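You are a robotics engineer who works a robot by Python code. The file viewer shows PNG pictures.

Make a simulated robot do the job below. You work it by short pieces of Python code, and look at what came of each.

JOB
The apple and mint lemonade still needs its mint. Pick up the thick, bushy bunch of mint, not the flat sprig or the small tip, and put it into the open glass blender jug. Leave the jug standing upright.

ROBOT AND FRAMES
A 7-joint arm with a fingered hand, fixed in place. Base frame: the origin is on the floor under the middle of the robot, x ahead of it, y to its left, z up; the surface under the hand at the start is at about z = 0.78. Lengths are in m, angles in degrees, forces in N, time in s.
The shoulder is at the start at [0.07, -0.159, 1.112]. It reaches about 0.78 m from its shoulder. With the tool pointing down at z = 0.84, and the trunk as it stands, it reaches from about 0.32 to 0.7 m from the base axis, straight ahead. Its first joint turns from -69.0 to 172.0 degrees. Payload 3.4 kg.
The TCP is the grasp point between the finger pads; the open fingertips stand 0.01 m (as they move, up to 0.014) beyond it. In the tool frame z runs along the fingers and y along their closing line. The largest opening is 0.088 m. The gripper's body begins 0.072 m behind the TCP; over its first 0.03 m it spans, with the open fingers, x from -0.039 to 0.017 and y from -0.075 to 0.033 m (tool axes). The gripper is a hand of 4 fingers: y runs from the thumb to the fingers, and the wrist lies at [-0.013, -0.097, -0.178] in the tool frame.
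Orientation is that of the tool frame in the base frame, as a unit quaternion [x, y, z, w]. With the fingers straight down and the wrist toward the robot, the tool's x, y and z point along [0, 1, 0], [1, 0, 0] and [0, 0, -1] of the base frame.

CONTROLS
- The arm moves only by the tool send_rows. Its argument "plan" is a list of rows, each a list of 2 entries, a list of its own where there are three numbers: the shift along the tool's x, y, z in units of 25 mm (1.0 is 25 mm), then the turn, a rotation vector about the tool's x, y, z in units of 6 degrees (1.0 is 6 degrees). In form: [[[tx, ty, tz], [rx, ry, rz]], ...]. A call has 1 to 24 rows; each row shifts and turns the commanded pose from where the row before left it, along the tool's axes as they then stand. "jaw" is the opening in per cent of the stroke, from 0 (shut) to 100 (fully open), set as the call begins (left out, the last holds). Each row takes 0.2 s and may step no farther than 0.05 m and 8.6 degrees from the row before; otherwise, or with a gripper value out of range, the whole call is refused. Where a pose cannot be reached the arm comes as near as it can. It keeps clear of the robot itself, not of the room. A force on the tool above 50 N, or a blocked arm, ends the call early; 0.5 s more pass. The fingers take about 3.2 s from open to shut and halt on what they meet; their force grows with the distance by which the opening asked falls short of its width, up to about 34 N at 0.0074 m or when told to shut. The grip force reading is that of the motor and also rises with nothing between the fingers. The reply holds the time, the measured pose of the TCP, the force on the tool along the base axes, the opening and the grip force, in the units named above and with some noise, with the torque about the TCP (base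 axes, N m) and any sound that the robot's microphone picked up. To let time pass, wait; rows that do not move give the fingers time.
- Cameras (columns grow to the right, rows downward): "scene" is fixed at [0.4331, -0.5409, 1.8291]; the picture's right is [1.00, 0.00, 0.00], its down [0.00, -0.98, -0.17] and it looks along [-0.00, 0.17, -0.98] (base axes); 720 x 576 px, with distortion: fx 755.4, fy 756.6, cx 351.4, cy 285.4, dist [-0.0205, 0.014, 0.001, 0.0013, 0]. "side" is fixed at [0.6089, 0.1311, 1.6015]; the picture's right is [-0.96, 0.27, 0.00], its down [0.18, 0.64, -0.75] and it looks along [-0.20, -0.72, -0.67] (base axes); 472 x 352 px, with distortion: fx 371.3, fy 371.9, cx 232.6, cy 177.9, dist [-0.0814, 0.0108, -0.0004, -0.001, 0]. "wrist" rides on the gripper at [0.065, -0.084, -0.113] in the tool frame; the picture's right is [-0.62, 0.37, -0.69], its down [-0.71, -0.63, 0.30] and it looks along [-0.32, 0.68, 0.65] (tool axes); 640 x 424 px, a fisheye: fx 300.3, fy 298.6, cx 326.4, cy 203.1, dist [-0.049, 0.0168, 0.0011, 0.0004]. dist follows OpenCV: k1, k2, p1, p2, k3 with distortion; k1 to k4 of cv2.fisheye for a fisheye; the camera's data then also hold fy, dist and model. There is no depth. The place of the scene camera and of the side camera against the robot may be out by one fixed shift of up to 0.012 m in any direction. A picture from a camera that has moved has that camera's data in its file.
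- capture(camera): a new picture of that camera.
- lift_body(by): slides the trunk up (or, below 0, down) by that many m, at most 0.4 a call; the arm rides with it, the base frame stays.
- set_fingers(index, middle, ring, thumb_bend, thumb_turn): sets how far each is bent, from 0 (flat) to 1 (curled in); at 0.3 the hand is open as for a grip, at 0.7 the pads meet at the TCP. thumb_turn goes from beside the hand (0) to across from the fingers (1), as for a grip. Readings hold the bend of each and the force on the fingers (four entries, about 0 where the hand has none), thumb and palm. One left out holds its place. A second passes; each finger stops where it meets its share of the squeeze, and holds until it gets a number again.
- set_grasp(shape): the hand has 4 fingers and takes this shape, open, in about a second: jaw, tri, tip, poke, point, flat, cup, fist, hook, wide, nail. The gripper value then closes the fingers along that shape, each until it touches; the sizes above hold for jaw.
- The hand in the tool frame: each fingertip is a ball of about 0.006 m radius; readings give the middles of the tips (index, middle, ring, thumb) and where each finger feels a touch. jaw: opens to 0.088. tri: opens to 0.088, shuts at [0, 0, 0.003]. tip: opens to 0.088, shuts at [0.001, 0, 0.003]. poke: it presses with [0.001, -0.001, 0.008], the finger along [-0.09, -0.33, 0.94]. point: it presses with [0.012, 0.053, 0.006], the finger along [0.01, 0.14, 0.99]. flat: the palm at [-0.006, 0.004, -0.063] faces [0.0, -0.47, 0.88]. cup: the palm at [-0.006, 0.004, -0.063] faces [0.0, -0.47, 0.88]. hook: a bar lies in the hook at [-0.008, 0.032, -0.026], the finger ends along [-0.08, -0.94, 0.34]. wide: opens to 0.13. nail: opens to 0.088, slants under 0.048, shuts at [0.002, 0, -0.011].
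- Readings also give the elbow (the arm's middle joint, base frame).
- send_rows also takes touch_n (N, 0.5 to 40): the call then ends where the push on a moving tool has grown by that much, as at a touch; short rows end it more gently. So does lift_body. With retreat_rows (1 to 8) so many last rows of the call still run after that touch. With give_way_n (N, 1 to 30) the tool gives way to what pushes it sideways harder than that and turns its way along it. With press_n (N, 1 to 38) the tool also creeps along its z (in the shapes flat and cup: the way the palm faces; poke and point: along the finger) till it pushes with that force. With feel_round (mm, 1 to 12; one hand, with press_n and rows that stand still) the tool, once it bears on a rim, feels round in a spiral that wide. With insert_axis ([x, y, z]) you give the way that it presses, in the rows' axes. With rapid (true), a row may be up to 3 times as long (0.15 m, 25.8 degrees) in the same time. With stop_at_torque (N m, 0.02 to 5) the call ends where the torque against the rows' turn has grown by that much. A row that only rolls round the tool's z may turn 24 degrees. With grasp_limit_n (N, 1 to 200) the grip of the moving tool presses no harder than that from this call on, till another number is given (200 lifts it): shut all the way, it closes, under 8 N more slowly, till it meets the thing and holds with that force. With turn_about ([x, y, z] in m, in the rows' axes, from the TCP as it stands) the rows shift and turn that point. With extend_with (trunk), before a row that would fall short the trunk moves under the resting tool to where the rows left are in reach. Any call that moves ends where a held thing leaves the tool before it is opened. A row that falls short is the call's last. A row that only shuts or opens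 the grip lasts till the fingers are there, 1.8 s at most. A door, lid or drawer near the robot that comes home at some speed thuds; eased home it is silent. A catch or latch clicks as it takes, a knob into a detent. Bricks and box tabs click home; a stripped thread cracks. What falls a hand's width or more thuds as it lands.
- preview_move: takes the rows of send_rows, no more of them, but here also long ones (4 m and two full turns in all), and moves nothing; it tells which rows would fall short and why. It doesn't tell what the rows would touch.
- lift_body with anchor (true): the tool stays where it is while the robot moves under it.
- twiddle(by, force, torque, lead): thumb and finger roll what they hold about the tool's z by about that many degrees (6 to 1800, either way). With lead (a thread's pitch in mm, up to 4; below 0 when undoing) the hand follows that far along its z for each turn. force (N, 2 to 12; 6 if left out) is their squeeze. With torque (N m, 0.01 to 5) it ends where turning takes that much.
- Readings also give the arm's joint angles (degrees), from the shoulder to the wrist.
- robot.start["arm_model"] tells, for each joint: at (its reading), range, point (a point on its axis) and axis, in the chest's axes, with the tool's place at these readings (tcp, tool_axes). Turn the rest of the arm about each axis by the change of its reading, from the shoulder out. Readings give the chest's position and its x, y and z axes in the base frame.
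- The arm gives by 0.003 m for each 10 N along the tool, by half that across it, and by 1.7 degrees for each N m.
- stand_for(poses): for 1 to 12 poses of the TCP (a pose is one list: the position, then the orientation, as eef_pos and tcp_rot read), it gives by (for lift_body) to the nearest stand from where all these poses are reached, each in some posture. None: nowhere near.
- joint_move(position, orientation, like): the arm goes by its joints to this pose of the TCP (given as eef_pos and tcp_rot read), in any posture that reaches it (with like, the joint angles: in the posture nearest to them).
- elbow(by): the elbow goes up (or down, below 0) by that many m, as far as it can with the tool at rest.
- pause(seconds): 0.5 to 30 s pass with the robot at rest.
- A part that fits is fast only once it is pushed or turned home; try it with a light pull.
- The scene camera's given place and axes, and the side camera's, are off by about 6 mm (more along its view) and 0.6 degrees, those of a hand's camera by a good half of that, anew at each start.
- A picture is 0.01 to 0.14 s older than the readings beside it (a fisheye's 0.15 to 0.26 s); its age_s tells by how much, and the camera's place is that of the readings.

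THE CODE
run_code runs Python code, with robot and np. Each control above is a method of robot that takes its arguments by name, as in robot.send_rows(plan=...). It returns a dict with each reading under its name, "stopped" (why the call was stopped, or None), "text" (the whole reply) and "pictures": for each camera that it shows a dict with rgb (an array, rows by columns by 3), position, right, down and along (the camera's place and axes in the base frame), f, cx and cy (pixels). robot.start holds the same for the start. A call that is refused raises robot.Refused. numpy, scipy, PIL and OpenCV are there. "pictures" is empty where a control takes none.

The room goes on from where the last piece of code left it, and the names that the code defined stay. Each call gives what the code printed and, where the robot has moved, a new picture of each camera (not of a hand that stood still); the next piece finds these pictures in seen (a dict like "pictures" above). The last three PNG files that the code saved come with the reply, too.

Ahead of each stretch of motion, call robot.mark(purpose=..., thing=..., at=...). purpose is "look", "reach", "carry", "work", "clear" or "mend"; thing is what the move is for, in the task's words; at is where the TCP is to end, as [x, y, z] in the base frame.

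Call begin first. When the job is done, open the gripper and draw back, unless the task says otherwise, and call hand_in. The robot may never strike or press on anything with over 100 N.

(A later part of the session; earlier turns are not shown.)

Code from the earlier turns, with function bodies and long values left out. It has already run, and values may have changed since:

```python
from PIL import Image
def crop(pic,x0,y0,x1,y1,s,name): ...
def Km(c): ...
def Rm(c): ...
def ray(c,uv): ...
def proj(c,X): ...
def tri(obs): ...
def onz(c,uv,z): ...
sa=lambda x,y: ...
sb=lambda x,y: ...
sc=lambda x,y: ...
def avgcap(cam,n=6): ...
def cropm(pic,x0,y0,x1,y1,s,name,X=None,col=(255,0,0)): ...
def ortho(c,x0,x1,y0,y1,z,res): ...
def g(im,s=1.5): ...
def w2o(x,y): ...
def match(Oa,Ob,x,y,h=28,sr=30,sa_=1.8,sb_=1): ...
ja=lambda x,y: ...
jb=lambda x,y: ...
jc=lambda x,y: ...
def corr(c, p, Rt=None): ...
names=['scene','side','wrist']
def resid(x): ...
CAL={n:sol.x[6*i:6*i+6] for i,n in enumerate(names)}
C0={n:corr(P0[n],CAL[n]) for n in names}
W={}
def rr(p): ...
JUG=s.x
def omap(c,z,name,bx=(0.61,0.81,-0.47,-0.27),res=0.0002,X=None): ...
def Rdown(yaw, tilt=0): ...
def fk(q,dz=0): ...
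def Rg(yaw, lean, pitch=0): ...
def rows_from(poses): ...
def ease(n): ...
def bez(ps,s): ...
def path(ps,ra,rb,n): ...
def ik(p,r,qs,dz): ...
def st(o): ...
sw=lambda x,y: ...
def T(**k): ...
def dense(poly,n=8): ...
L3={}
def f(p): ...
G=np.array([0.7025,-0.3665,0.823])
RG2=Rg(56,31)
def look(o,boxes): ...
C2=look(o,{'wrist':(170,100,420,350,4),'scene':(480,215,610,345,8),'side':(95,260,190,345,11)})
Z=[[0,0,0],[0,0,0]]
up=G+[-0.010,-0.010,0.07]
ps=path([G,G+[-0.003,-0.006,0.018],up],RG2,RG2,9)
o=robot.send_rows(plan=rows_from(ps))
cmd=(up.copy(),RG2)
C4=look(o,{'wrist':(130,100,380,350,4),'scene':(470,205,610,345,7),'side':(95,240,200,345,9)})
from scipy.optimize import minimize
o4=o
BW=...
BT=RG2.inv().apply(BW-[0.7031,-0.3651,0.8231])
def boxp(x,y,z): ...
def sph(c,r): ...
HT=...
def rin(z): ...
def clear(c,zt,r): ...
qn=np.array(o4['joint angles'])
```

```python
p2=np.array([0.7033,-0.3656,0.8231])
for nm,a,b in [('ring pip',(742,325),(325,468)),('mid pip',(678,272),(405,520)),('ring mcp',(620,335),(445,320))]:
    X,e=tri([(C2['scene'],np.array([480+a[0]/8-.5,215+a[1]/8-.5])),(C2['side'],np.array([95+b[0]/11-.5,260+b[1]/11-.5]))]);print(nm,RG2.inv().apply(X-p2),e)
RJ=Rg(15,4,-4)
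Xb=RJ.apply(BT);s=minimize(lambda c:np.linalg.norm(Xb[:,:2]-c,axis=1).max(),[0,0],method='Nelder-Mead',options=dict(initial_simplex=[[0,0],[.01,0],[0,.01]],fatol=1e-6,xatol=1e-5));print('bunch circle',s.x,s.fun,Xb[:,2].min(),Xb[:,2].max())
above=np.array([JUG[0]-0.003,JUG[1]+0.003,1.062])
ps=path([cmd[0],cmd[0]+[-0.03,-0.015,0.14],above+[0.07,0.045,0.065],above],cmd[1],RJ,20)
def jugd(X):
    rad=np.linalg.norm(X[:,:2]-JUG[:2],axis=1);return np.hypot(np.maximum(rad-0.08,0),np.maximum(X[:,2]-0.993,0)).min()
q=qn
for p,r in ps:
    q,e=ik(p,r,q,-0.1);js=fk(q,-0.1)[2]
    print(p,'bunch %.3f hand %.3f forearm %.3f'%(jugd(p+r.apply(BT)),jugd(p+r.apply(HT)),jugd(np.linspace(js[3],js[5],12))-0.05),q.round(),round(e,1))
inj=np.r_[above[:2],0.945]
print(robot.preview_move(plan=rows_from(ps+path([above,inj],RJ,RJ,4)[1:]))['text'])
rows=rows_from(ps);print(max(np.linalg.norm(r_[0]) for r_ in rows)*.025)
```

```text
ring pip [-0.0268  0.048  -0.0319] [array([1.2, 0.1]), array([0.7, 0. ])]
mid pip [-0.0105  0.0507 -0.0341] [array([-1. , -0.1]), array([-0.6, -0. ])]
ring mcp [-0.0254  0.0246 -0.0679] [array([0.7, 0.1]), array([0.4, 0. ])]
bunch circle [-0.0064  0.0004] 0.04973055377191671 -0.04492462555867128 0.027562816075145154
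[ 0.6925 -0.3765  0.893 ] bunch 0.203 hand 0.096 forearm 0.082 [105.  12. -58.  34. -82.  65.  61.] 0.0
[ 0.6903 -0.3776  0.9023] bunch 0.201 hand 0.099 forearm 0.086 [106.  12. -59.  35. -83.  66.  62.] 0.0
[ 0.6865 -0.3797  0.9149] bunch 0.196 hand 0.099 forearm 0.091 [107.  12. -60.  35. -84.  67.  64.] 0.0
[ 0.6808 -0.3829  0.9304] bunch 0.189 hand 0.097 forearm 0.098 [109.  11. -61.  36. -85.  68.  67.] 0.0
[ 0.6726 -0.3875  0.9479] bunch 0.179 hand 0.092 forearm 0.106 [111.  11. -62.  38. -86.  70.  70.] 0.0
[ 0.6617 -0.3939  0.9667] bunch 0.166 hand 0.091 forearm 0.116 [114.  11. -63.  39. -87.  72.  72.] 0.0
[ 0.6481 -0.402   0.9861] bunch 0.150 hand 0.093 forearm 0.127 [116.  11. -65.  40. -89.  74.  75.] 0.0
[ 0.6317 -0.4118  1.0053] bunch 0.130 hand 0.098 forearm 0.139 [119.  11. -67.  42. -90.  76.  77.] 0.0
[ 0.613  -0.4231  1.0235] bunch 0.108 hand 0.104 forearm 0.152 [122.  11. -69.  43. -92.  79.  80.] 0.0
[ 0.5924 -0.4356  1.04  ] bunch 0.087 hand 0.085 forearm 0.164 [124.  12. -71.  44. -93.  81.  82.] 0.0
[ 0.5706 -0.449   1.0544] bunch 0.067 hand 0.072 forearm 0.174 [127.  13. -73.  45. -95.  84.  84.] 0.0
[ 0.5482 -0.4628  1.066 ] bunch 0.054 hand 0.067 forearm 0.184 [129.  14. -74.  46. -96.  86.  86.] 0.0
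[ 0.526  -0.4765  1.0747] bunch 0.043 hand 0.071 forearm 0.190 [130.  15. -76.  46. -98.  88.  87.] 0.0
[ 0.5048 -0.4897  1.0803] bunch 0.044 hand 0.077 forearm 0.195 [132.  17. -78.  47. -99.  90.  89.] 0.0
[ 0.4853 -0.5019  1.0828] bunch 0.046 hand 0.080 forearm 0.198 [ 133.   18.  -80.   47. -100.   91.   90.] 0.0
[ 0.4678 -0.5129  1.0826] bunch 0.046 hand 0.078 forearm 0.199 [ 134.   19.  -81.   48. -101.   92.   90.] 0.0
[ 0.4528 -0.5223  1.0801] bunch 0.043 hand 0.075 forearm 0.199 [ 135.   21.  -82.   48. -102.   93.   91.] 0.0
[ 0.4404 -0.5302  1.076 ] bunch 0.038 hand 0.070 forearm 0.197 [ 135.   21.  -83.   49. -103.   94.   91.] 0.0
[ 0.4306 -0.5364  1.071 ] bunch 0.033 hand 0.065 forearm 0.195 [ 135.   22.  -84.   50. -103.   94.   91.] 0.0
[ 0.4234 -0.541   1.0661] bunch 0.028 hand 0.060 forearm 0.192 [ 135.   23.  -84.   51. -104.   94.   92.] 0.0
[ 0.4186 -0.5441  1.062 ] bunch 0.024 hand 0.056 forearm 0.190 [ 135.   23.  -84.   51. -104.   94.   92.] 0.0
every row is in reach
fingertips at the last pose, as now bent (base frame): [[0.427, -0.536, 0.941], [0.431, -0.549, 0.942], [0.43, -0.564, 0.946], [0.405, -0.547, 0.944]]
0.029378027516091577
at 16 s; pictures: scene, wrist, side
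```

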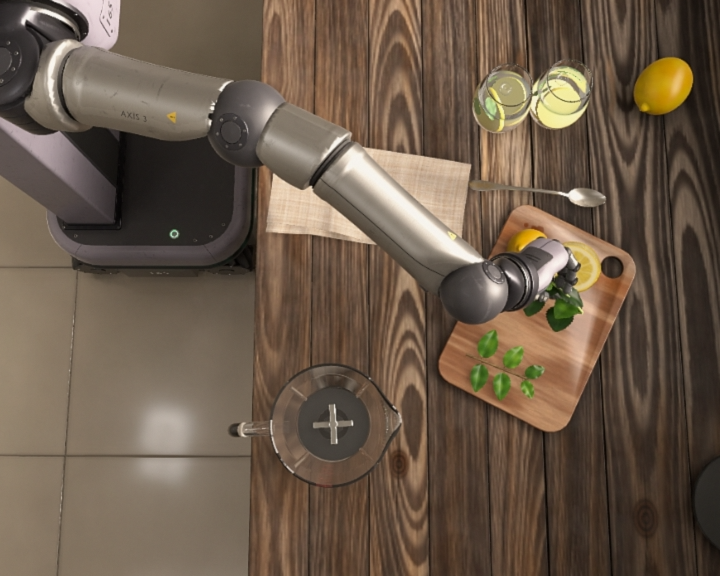

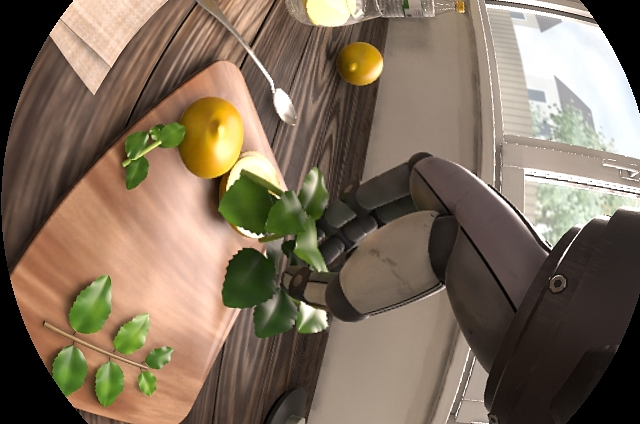

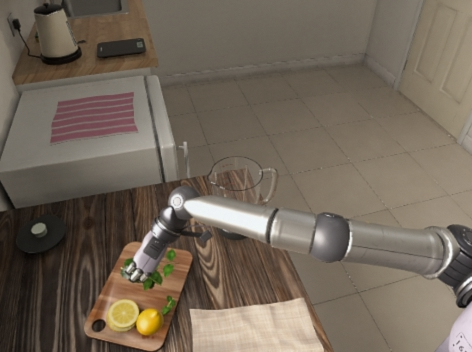

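```python
RJ=Rg(20,5,-2)
above=np.array([JUG[0],JUG[1]+0.002,1.058])
ps=path([cmd[0],cmd[0]+[-0.03,-0.015,0.14],above+[0.07,0.045,0.065],above],cmd[1],RJ,19);rows=rows_from(ps)
pv=robot.preview_move(plan=rows)['text'];print(pv)
if pv.startswith('every row'):
    robot.mark(purpose='carry',thing='thick, bushy bunch of mint',at=[float(above[0]),float(above[1]),0.955])
    o=robot.send_rows(plan=rows);print(o['text'],o['stopped']);cmd=(above.copy(),RJ)
C5={n:corr(avgcap(n,4),CAL[n]) for n in names}
th=np.radians(np.arange(0,360,30));RIM=np.c_[JUG[0]+JUG[3]*np.cos(th),JUG[1]+JUG[3]*np.sin(th),np.full(12,JUG[2])]
cropm(C5['wrist'],90,110,400,424,3,'a.png',RIM);cropm(C5['scene'],235,345,415,505,5,'b.png',RIM);cropm(C5['side'],185,100,300,245,7,'c.png',RIM)
```

```text
every row is in reach
fingertips at the last pose, as now bent (base frame): [[0.429, -0.536, 1.054], [0.435, -0.549, 1.055], [0.435, -0.563, 1.06], [0.408, -0.549, 1.056]]
time_s: 20.2
eef_pos: [0.4221, -0.5439, 1.0581]
tcp_rot: [0.571, 0.819, -0.039, 0.028]
wrist_force: [0.3, -0.3, 0.7]
wrist_torque: [0.0, 0.01, -0.05]
width: 0.012
grasp_force: 4.4
shape: jaw
bend: [0.69, 0.67, 0.71, 0.62, 1.0]
finger forces: [2.3, 2.5, 0.1, 0.1, 3.4, 0.0]
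fingertips: [[0.0035, 0.0093, 0.0031], [-0.0101, 0.0095, 0.0034], [-0.0229, 0.0041, -0.0002], [0.0011, -0.0146, 0.0019]]
touch: [[0.0031, 0.0063, -0.0018], [-0.008, 0.0052, 0.0049], -, [-0.0005, -0.01, 0.004]]
joint angles: [135.3, 23.3, -83.4, 52.0, -102.3, 94.7, 86.0]
elbow: [0.2467, -0.2978, 1.1872]
joints allow a turn about the tool's z of: [90.0, -20.0]
trunk travel left (down, up): [-0.635, 0.205]
chest position: [0.0007, -0.0013, 1.013]
chest axes: [[1.0, 0.0, -0.0004], [0.0, 1.0, 0.0018], [0.0004, -0.0018, 1.0]] None
at 20 s; pictures: scene, wrist, side, a.png, b.png, c.png
```

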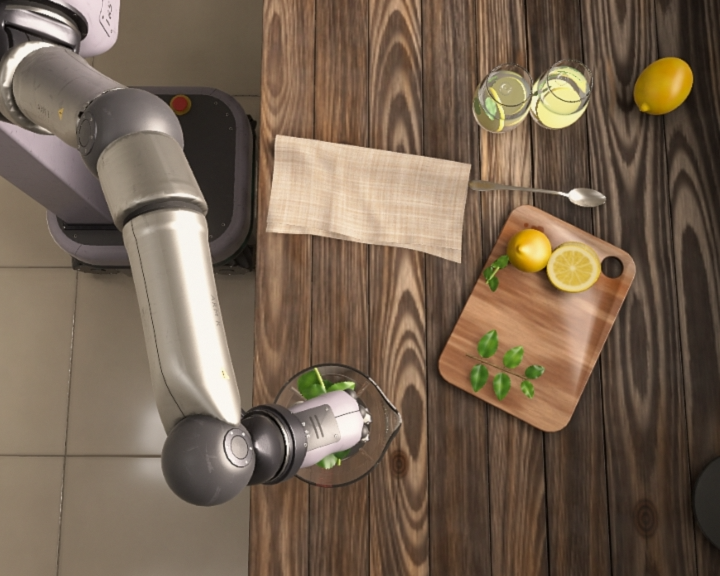

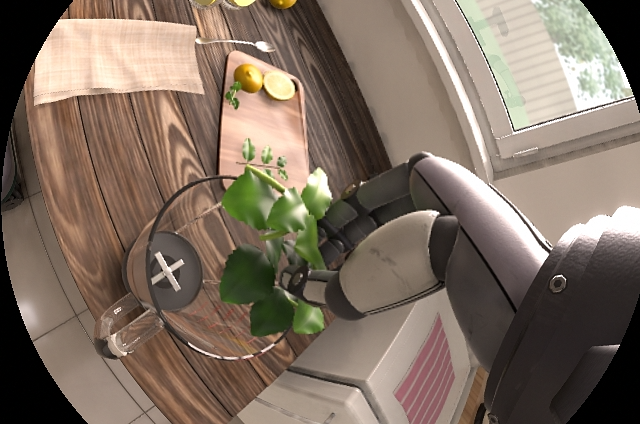

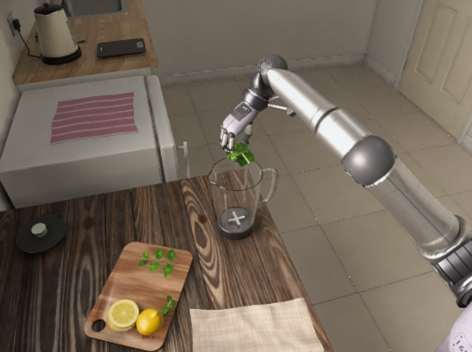

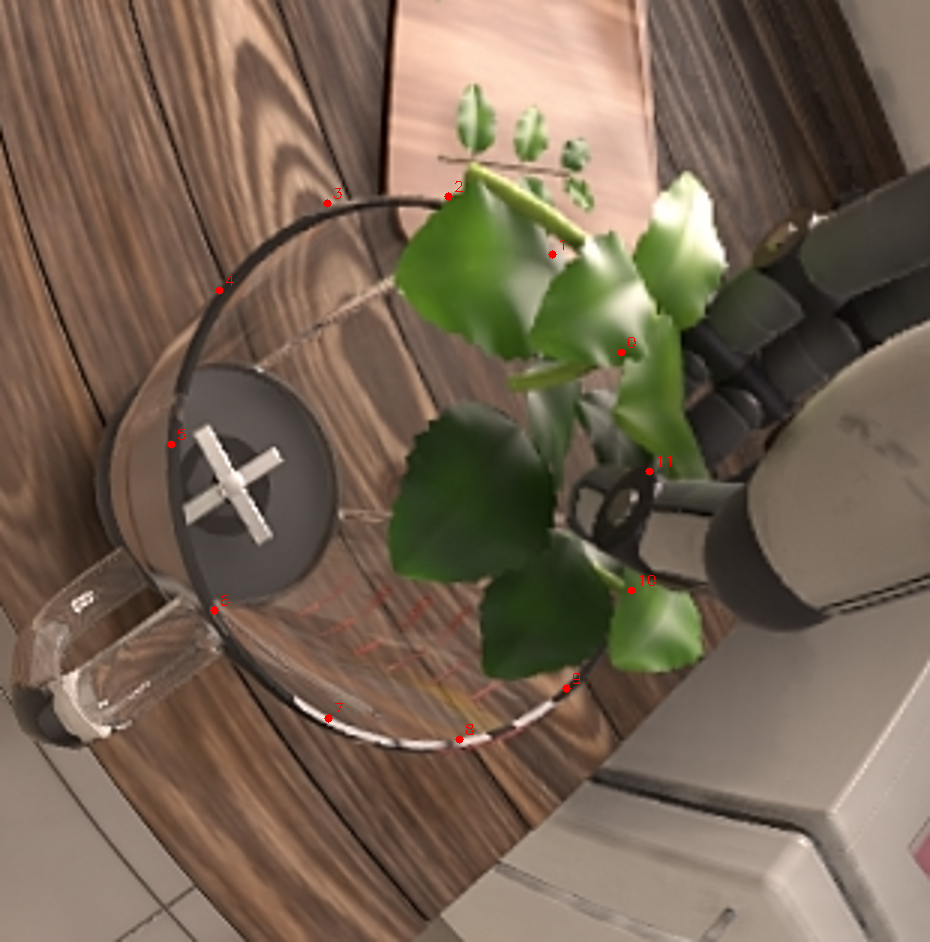

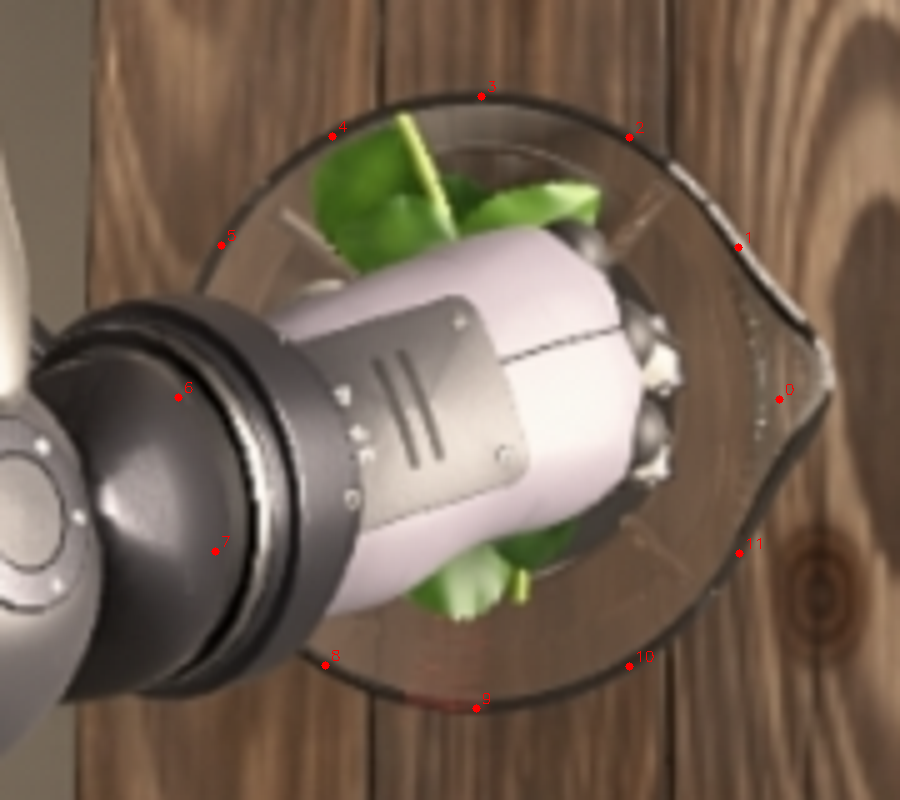

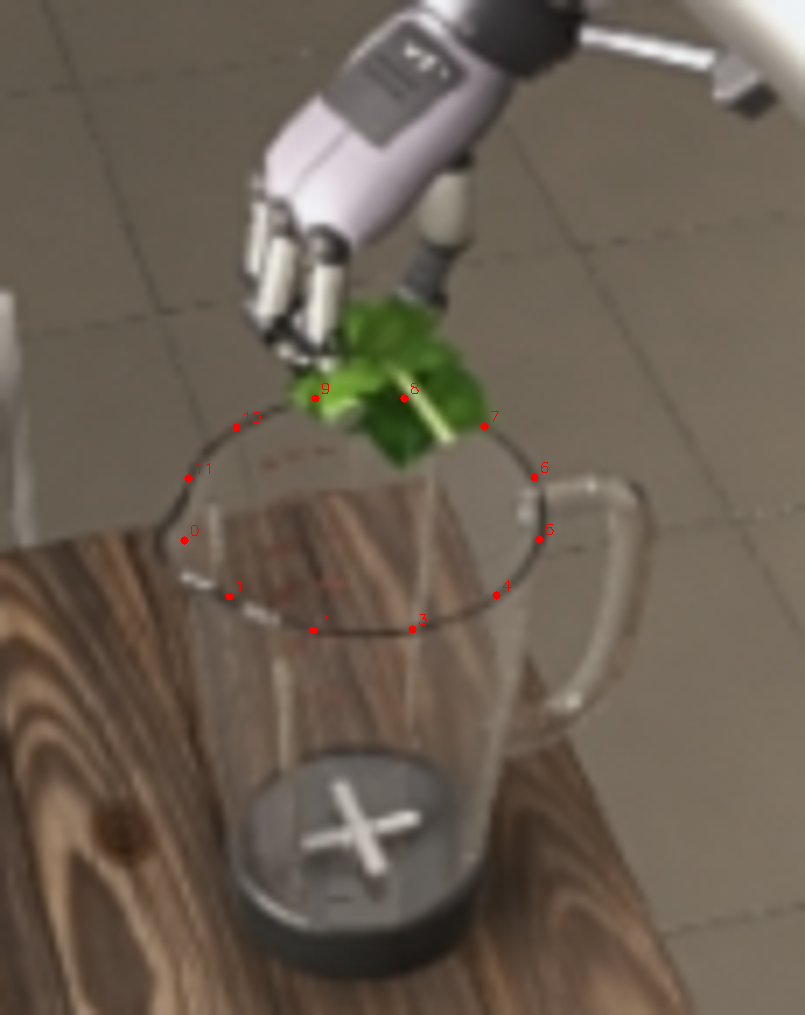

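```python
inj=np.array([JUG[0]+0.002,JUG[1]-0.005,0.94])
ps=path([above,np.r_[inj[:2],1.03],np.r_[inj[:2],0.99],inj],RJ,RJ,11);rows=rows_from(ps)
robot.mark(purpose='carry',thing='thick, bushy bunch of mint',at=[float(v) for v in inj])
o=robot.send_rows(plan=rows);print(o['text'],o['stopped']);cmd=(inj.copy(),RJ)
C6={n:corr(avgcap(n,4),CAL[n]) for n in names}
cropm(C6['wrist'],130,80,470,424,3,'a.png',RIM);cropm(C6['scene'],235,345,415,505,5,'b.png',RIM);cropm(C6['side'],185,100,300,245,7,'c.png',RIM)
```

```text
time_s: 23.0
eef_pos: [0.4261, -0.5505, 0.9413]
tcp_rot: [0.571, 0.819, -0.039, 0.028]
wrist_force: [0.2, -1.1, 1.0]
wrist_torque: [-0.02, 0.03, 0.04]
width: 0.0117
grasp_force: 4.8
shape: jaw
bend: [0.69, 0.67, 0.71, 0.63, 1.0]
finger forces: [2.4, 2.5, 0.0, 0.0, 3.3, 0.1]
fingertips: [[0.0035, 0.0093, 0.0031], [-0.0101, 0.0095, 0.0034], [-0.0229, 0.0041, -0.0002], [0.0011, -0.0146, 0.0019]]
touch: [[0.0023, 0.0054, -0.0012], [-0.0081, 0.0069, 0.0042], -, [-0.0001, -0.0096, 0.0036]]
joint angles: [126.5, 22.7, -76.0, 66.7, -97.1, 84.5, 71.9]
elbow: [0.2747, -0.2911, 1.1537]
joints allow a turn about the tool's z of: [100.0, -40.0]
trunk travel left (down, up): [-0.635, 0.205]
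chest position: [0.0007, -0.0013, 1.013]
chest axes: [[1.0, 0.0, -0.0005], [0.0, 1.0, 0.0018], [0.0005, -0.0018, 1.0]] None
at 23 s; pictures: scene, wrist, side, a.png, b.png, c.png
```

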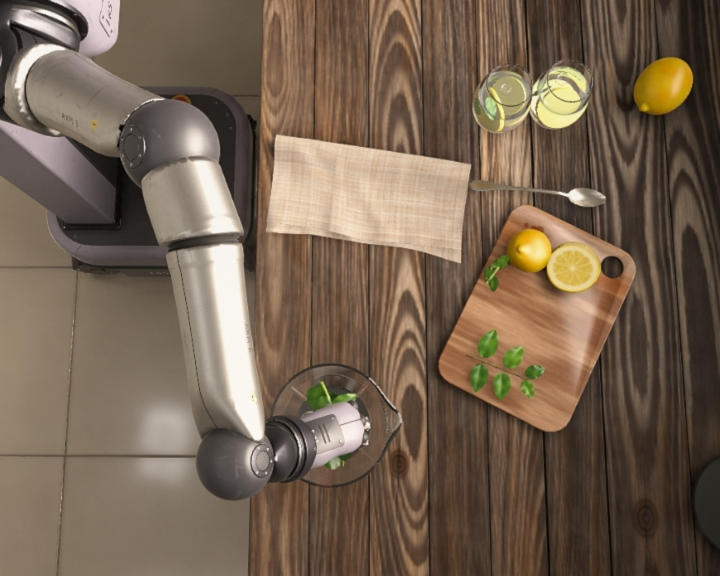

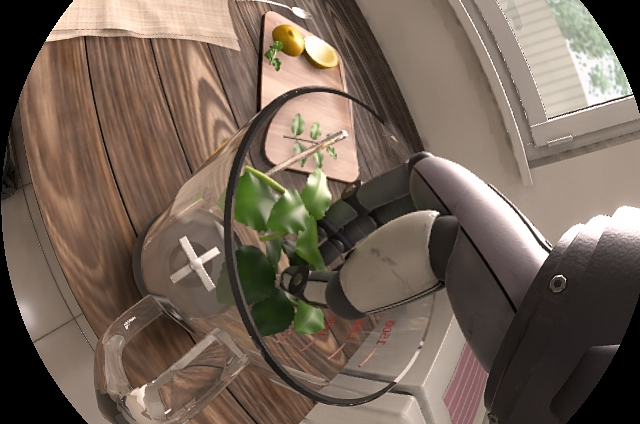

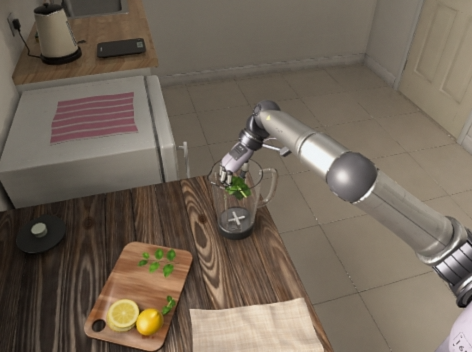

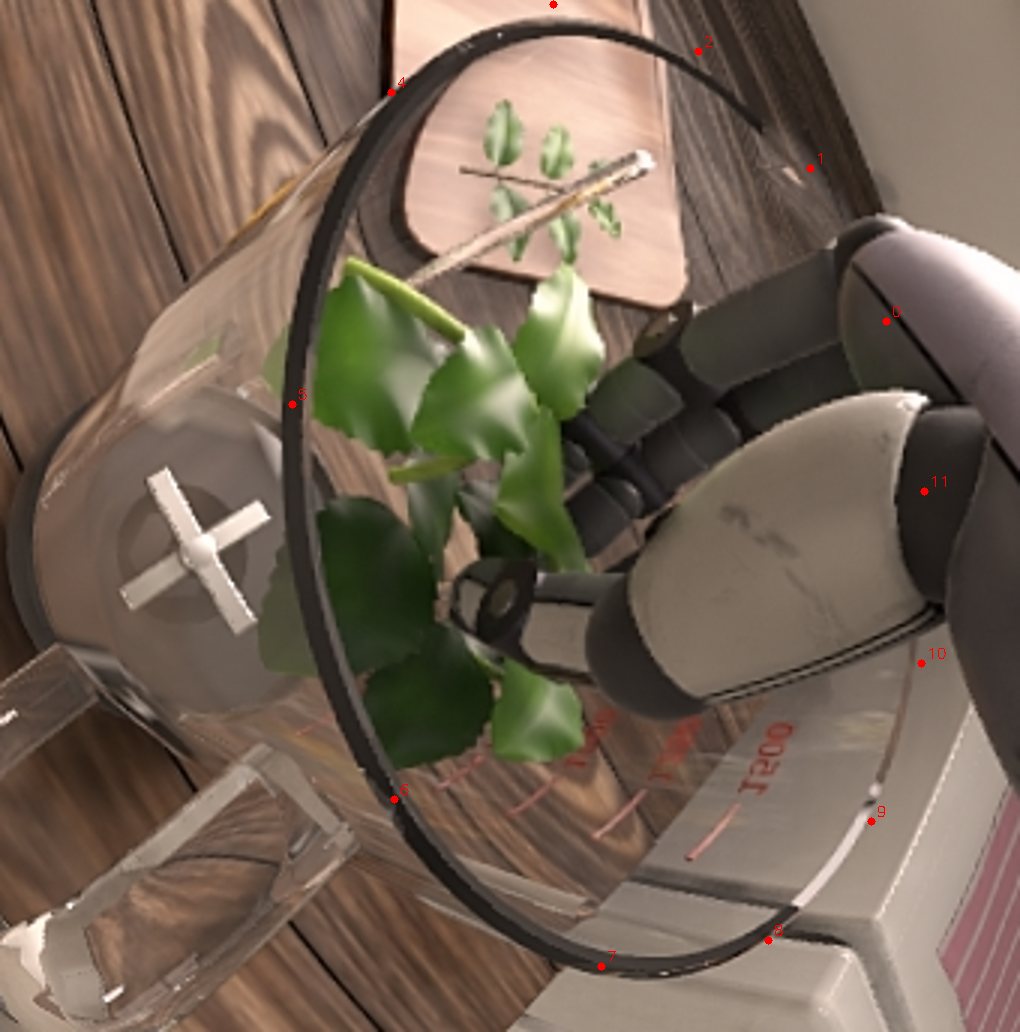

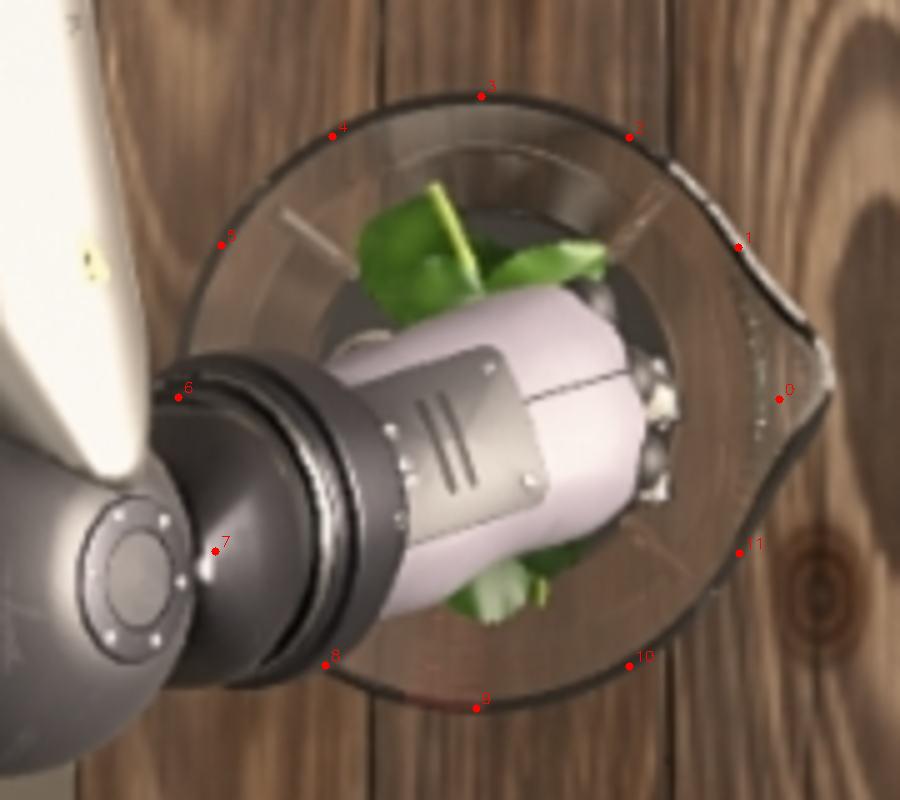

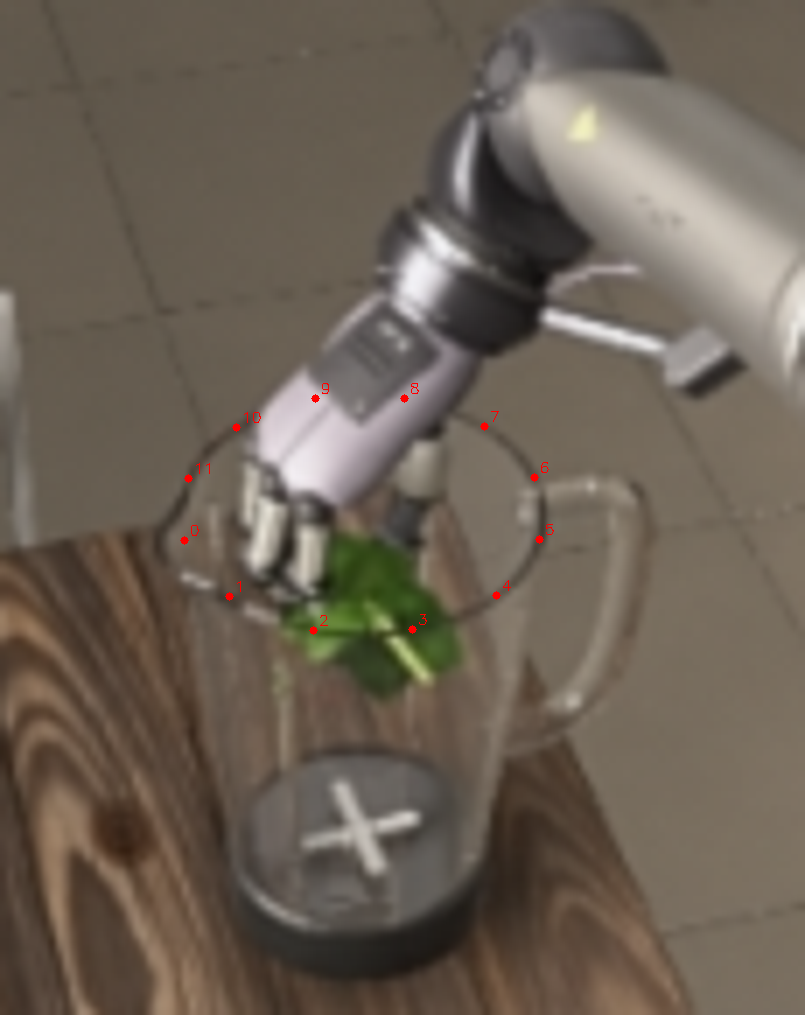

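```python
away=np.array([0.385,-0.50,1.13])
robot.mark(purpose='clear',thing='thick, bushy bunch of mint',at=[float(v) for v in away])
o=robot.send_rows(plan=[Z],jaw=52);print(o['text'],o['stopped'])
C7={n:corr(avgcap(n,4),CAL[n]) for n in names}
cropm(C7['wrist'],130,80,470,424,3,'a.png');cropm(C7['scene'],235,345,415,505,5,'b.png',RIM);cropm(C7['side'],185,100,300,245,7,'c.png',RIM)
```

```text
time_s: 24.5
eef_pos: [0.426, -0.5507, 0.9412]
tcp_rot: [0.571, 0.819, -0.039, 0.028]
wrist_force: [1.0, 0.0, -0.1]
mean force: [0.11, 0.01, -0.1]
wrist_torque: [-0.01, 0.02, 0.01]
width: 0.0449
grasp_force: 0.2
shape: jaw
bend: [0.49, 0.49, 0.49, 0.49, 1.0]
finger forces: [0.0, 0.0, 0.1, 0.1, 0.0, 0.2]
fingertips: [[0.0053, 0.0295, 0.0023], [-0.0082, 0.0293, 0.0029], [-0.0228, 0.0301, 0.0002], [-0.0004, -0.0296, 0.0036]]
joint angles: [126.4, 22.7, -76.0, 66.7, -97.1, 84.5, 71.9]
elbow: [0.2747, -0.2911, 1.1537]
joints allow a turn about the tool's z of: [100.0, -40.0]
trunk travel left (down, up): [-0.635, 0.205]
chest position: [0.0007, -0.0013, 1.013]
chest axes: [[1.0, 0.0, -0.0005], [0.0, 1.0, 0.0018], [0.0005, -0.0018, 1.0]] None
at 25 s; pictures: scene, wrist, side, a.png, b.png, c.png
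```

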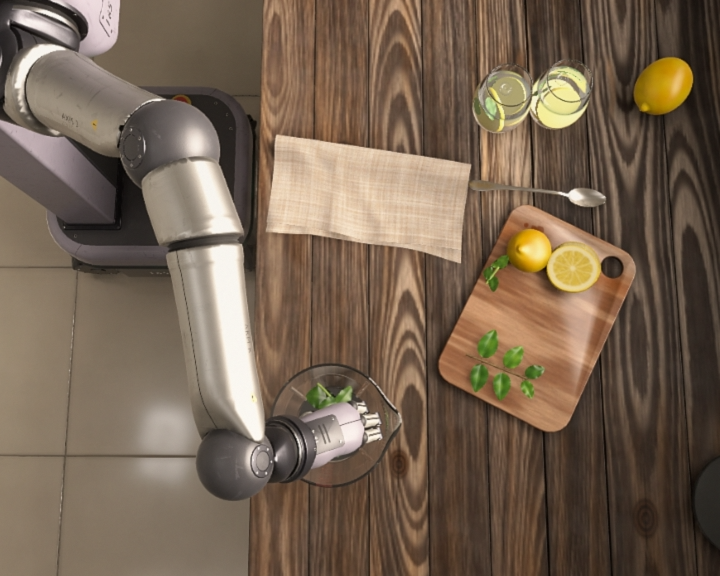

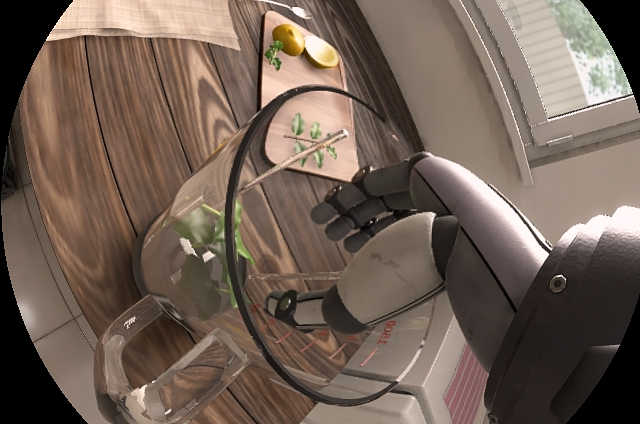

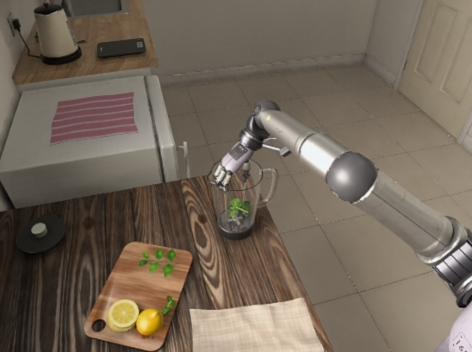

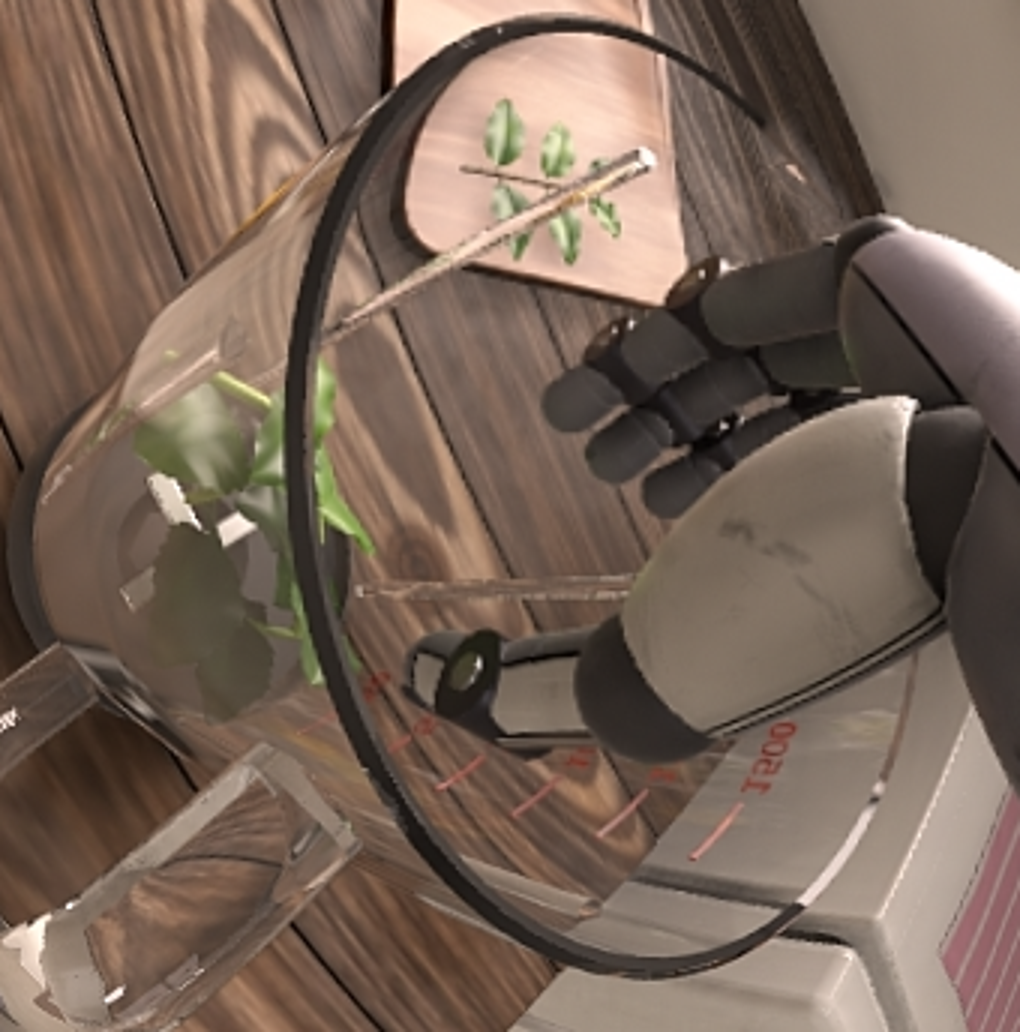

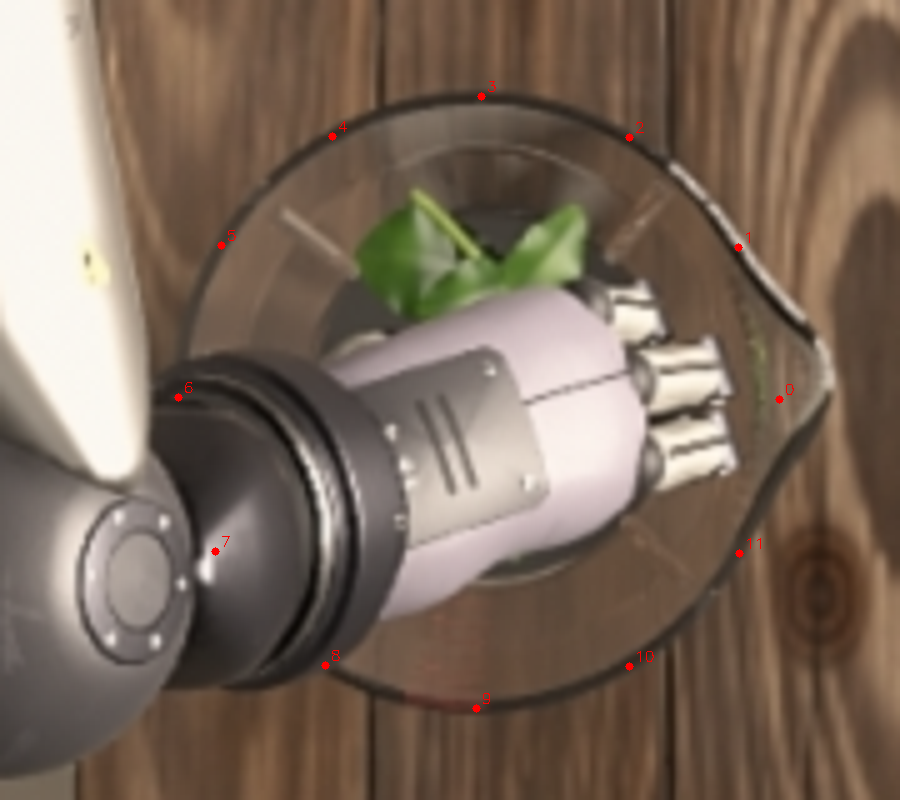

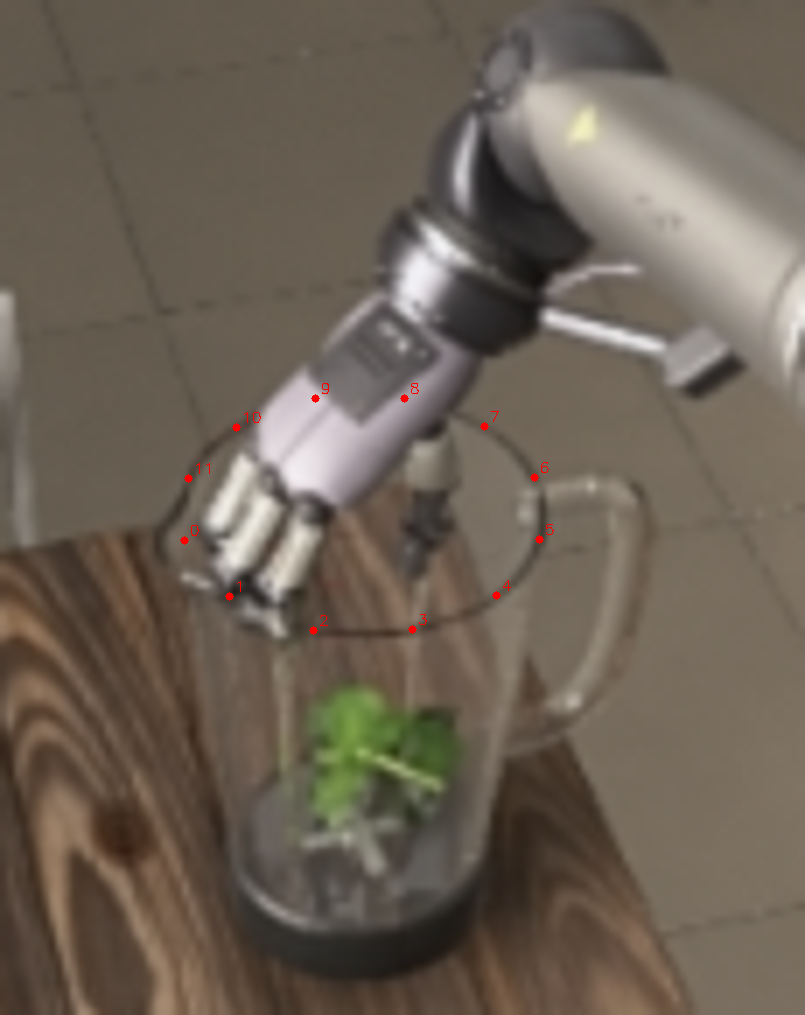

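```python
away=np.array([0.37,-0.46,1.13])
ps=path([inj,inj+[-0.008,0.003,0.09],inj+[-0.008,0.003,0.17],away],RJ,RJ,13)
k=next(i for i,(p,_) in enumerate(ps) if p[2]>1.01);print([p for p,_ in ps[:k+1]])
rows=rows_from(ps);pv=robot.preview_move(plan=rows)['text'];print(pv)
if pv.startswith('every row'):
    robot.mark(purpose='clear',thing='open glass blender jug',at=[float(v) for v in away])
    o=robot.send_rows(plan=rows[:k]);print(o['eef_pos'],o['wrist_force'],o['stopped'])
    if o['stopped'] is None:
        o=robot.send_rows(plan=rows[k:],jaw=100);print(o['text'],o['stopped'])
C8={n:corr(avgcap(n,4),CAL[n]) for n in names}
d=np.abs(C8['scene']['rgb'].astype(int)-C0['scene']['rgb'].astype(int)).clip(0,85)*3
Image.fromarray(d.astype(np.uint8)).save('a.png');cropm(C8['scene'],215,345,415,505,5,'b.png',RIM);cropm(C8['side'],185,130,300,245,7,'c.png')
```

```text
[array([ 0.4236, -0.5521,  0.94  ]), array([ 0.4228, -0.5517,  0.9502]), array([ 0.4215, -0.5512,  0.9654]), array([ 0.42  , -0.5504,  0.9844]), array([ 0.4182, -0.5488,  1.0059]), array([ 0.4159, -0.5461,  1.0285])]
every row is in reach
fingertips at the last pose, as now bent (base frame): [[0.396, -0.444, 1.125], [0.401, -0.457, 1.126], [0.407, -0.47, 1.131], [0.342, -0.469, 1.127]]
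[0.4161, -0.5447, 1.0296] [0.6, -0.4, -0.4] None
time_s: 28.1
eef_pos: [0.3702, -0.4593, 1.1295]
tcp_rot: [0.571, 0.819, -0.039, 0.029]
wrist_force: [-0.4, 0.0, 0.7]
wrist_torque: [0.02, -0.01, 0.01]
width: 0.083
grasp_force: 0.1
shape: jaw
bend: [0.3, 0.3, 0.3, 0.34, 0.97]
finger forces: [0.0, 0.1, 0.0, 0.0, 0.0, 0.0]
fingertips: [[0.0048, 0.0489, 0.0024], [-0.0111, 0.0498, 0.0037], [-0.0232, 0.0509, 0.0007], [-0.0001, -0.0511, 0.0009]]
joint angles: [144.7, 3.8, -90.0, 73.8, -107.9, 101.4, 82.2]
elbow: [0.2304, -0.2064, 1.2335]
joints allow a turn about the tool's z of: [100.0, -40.0]
trunk travel left (down, up): [-0.635, 0.205]
chest position: [0.0006, -0.0019, 1.0131]
chest axes: [[1.0, 0.0, -0.0002], [0.0, 1.0, 0.0013], [0.0002, -0.0013, 1.0]] None
at 28 s; pictures: scene, wrist, side, a.png, b.png, c.png
```

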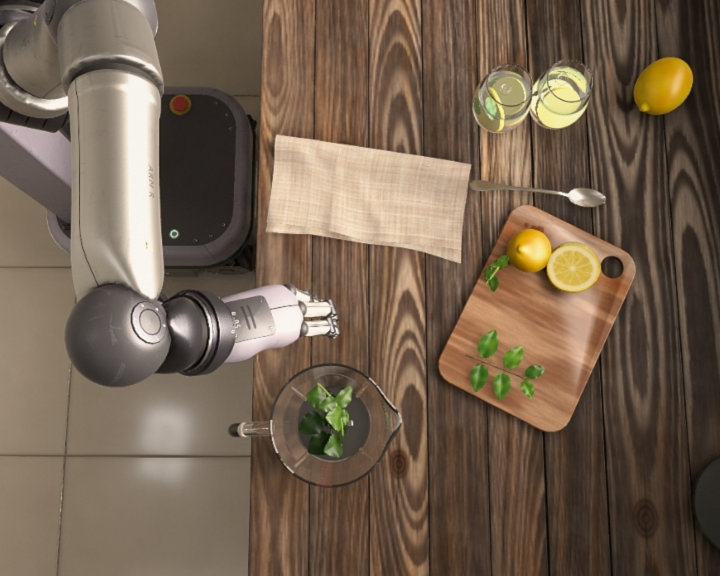

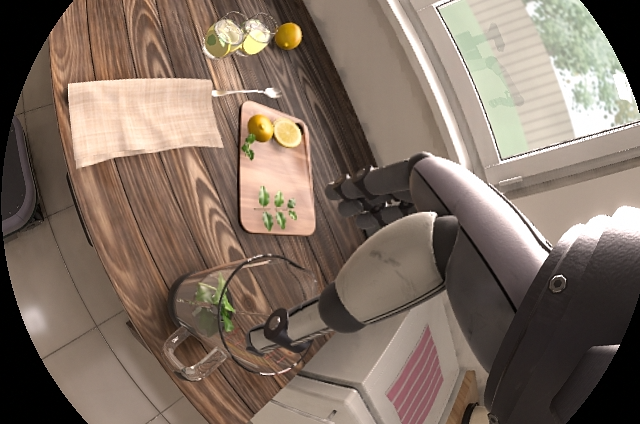

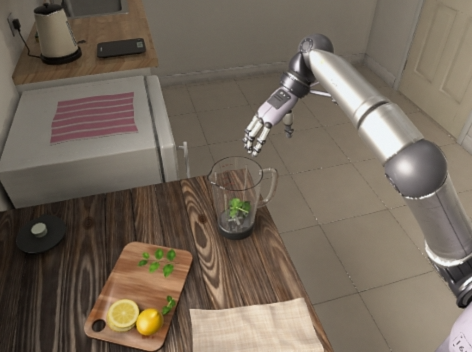

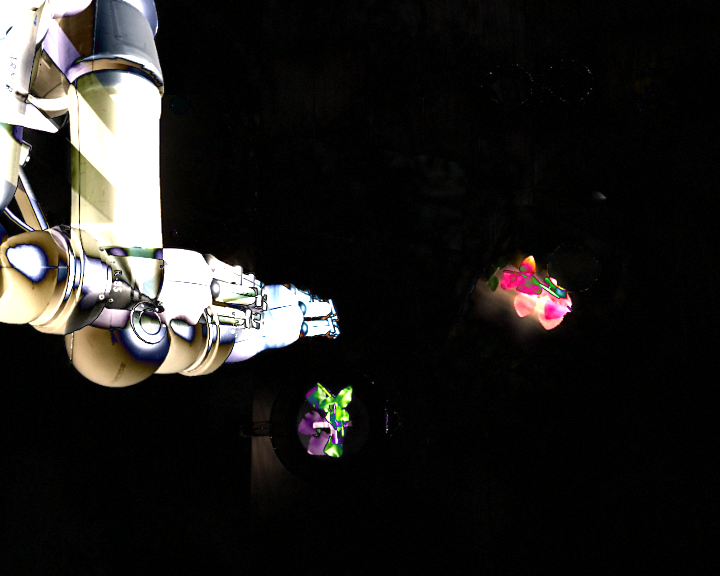

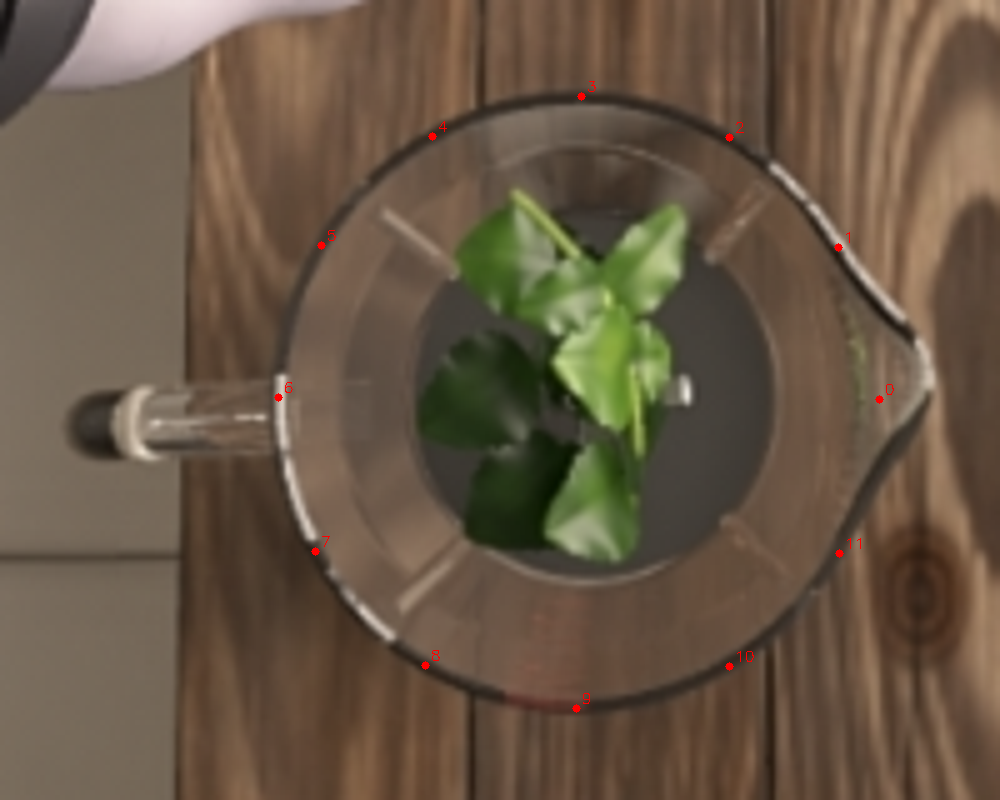

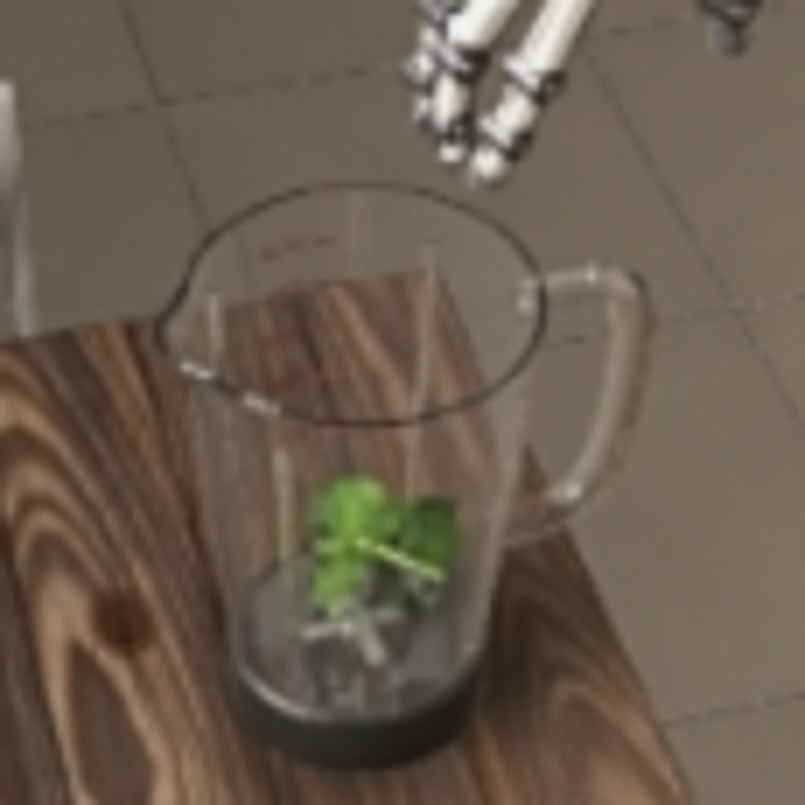

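Request:
hand_in()

```text
Handed in.
```

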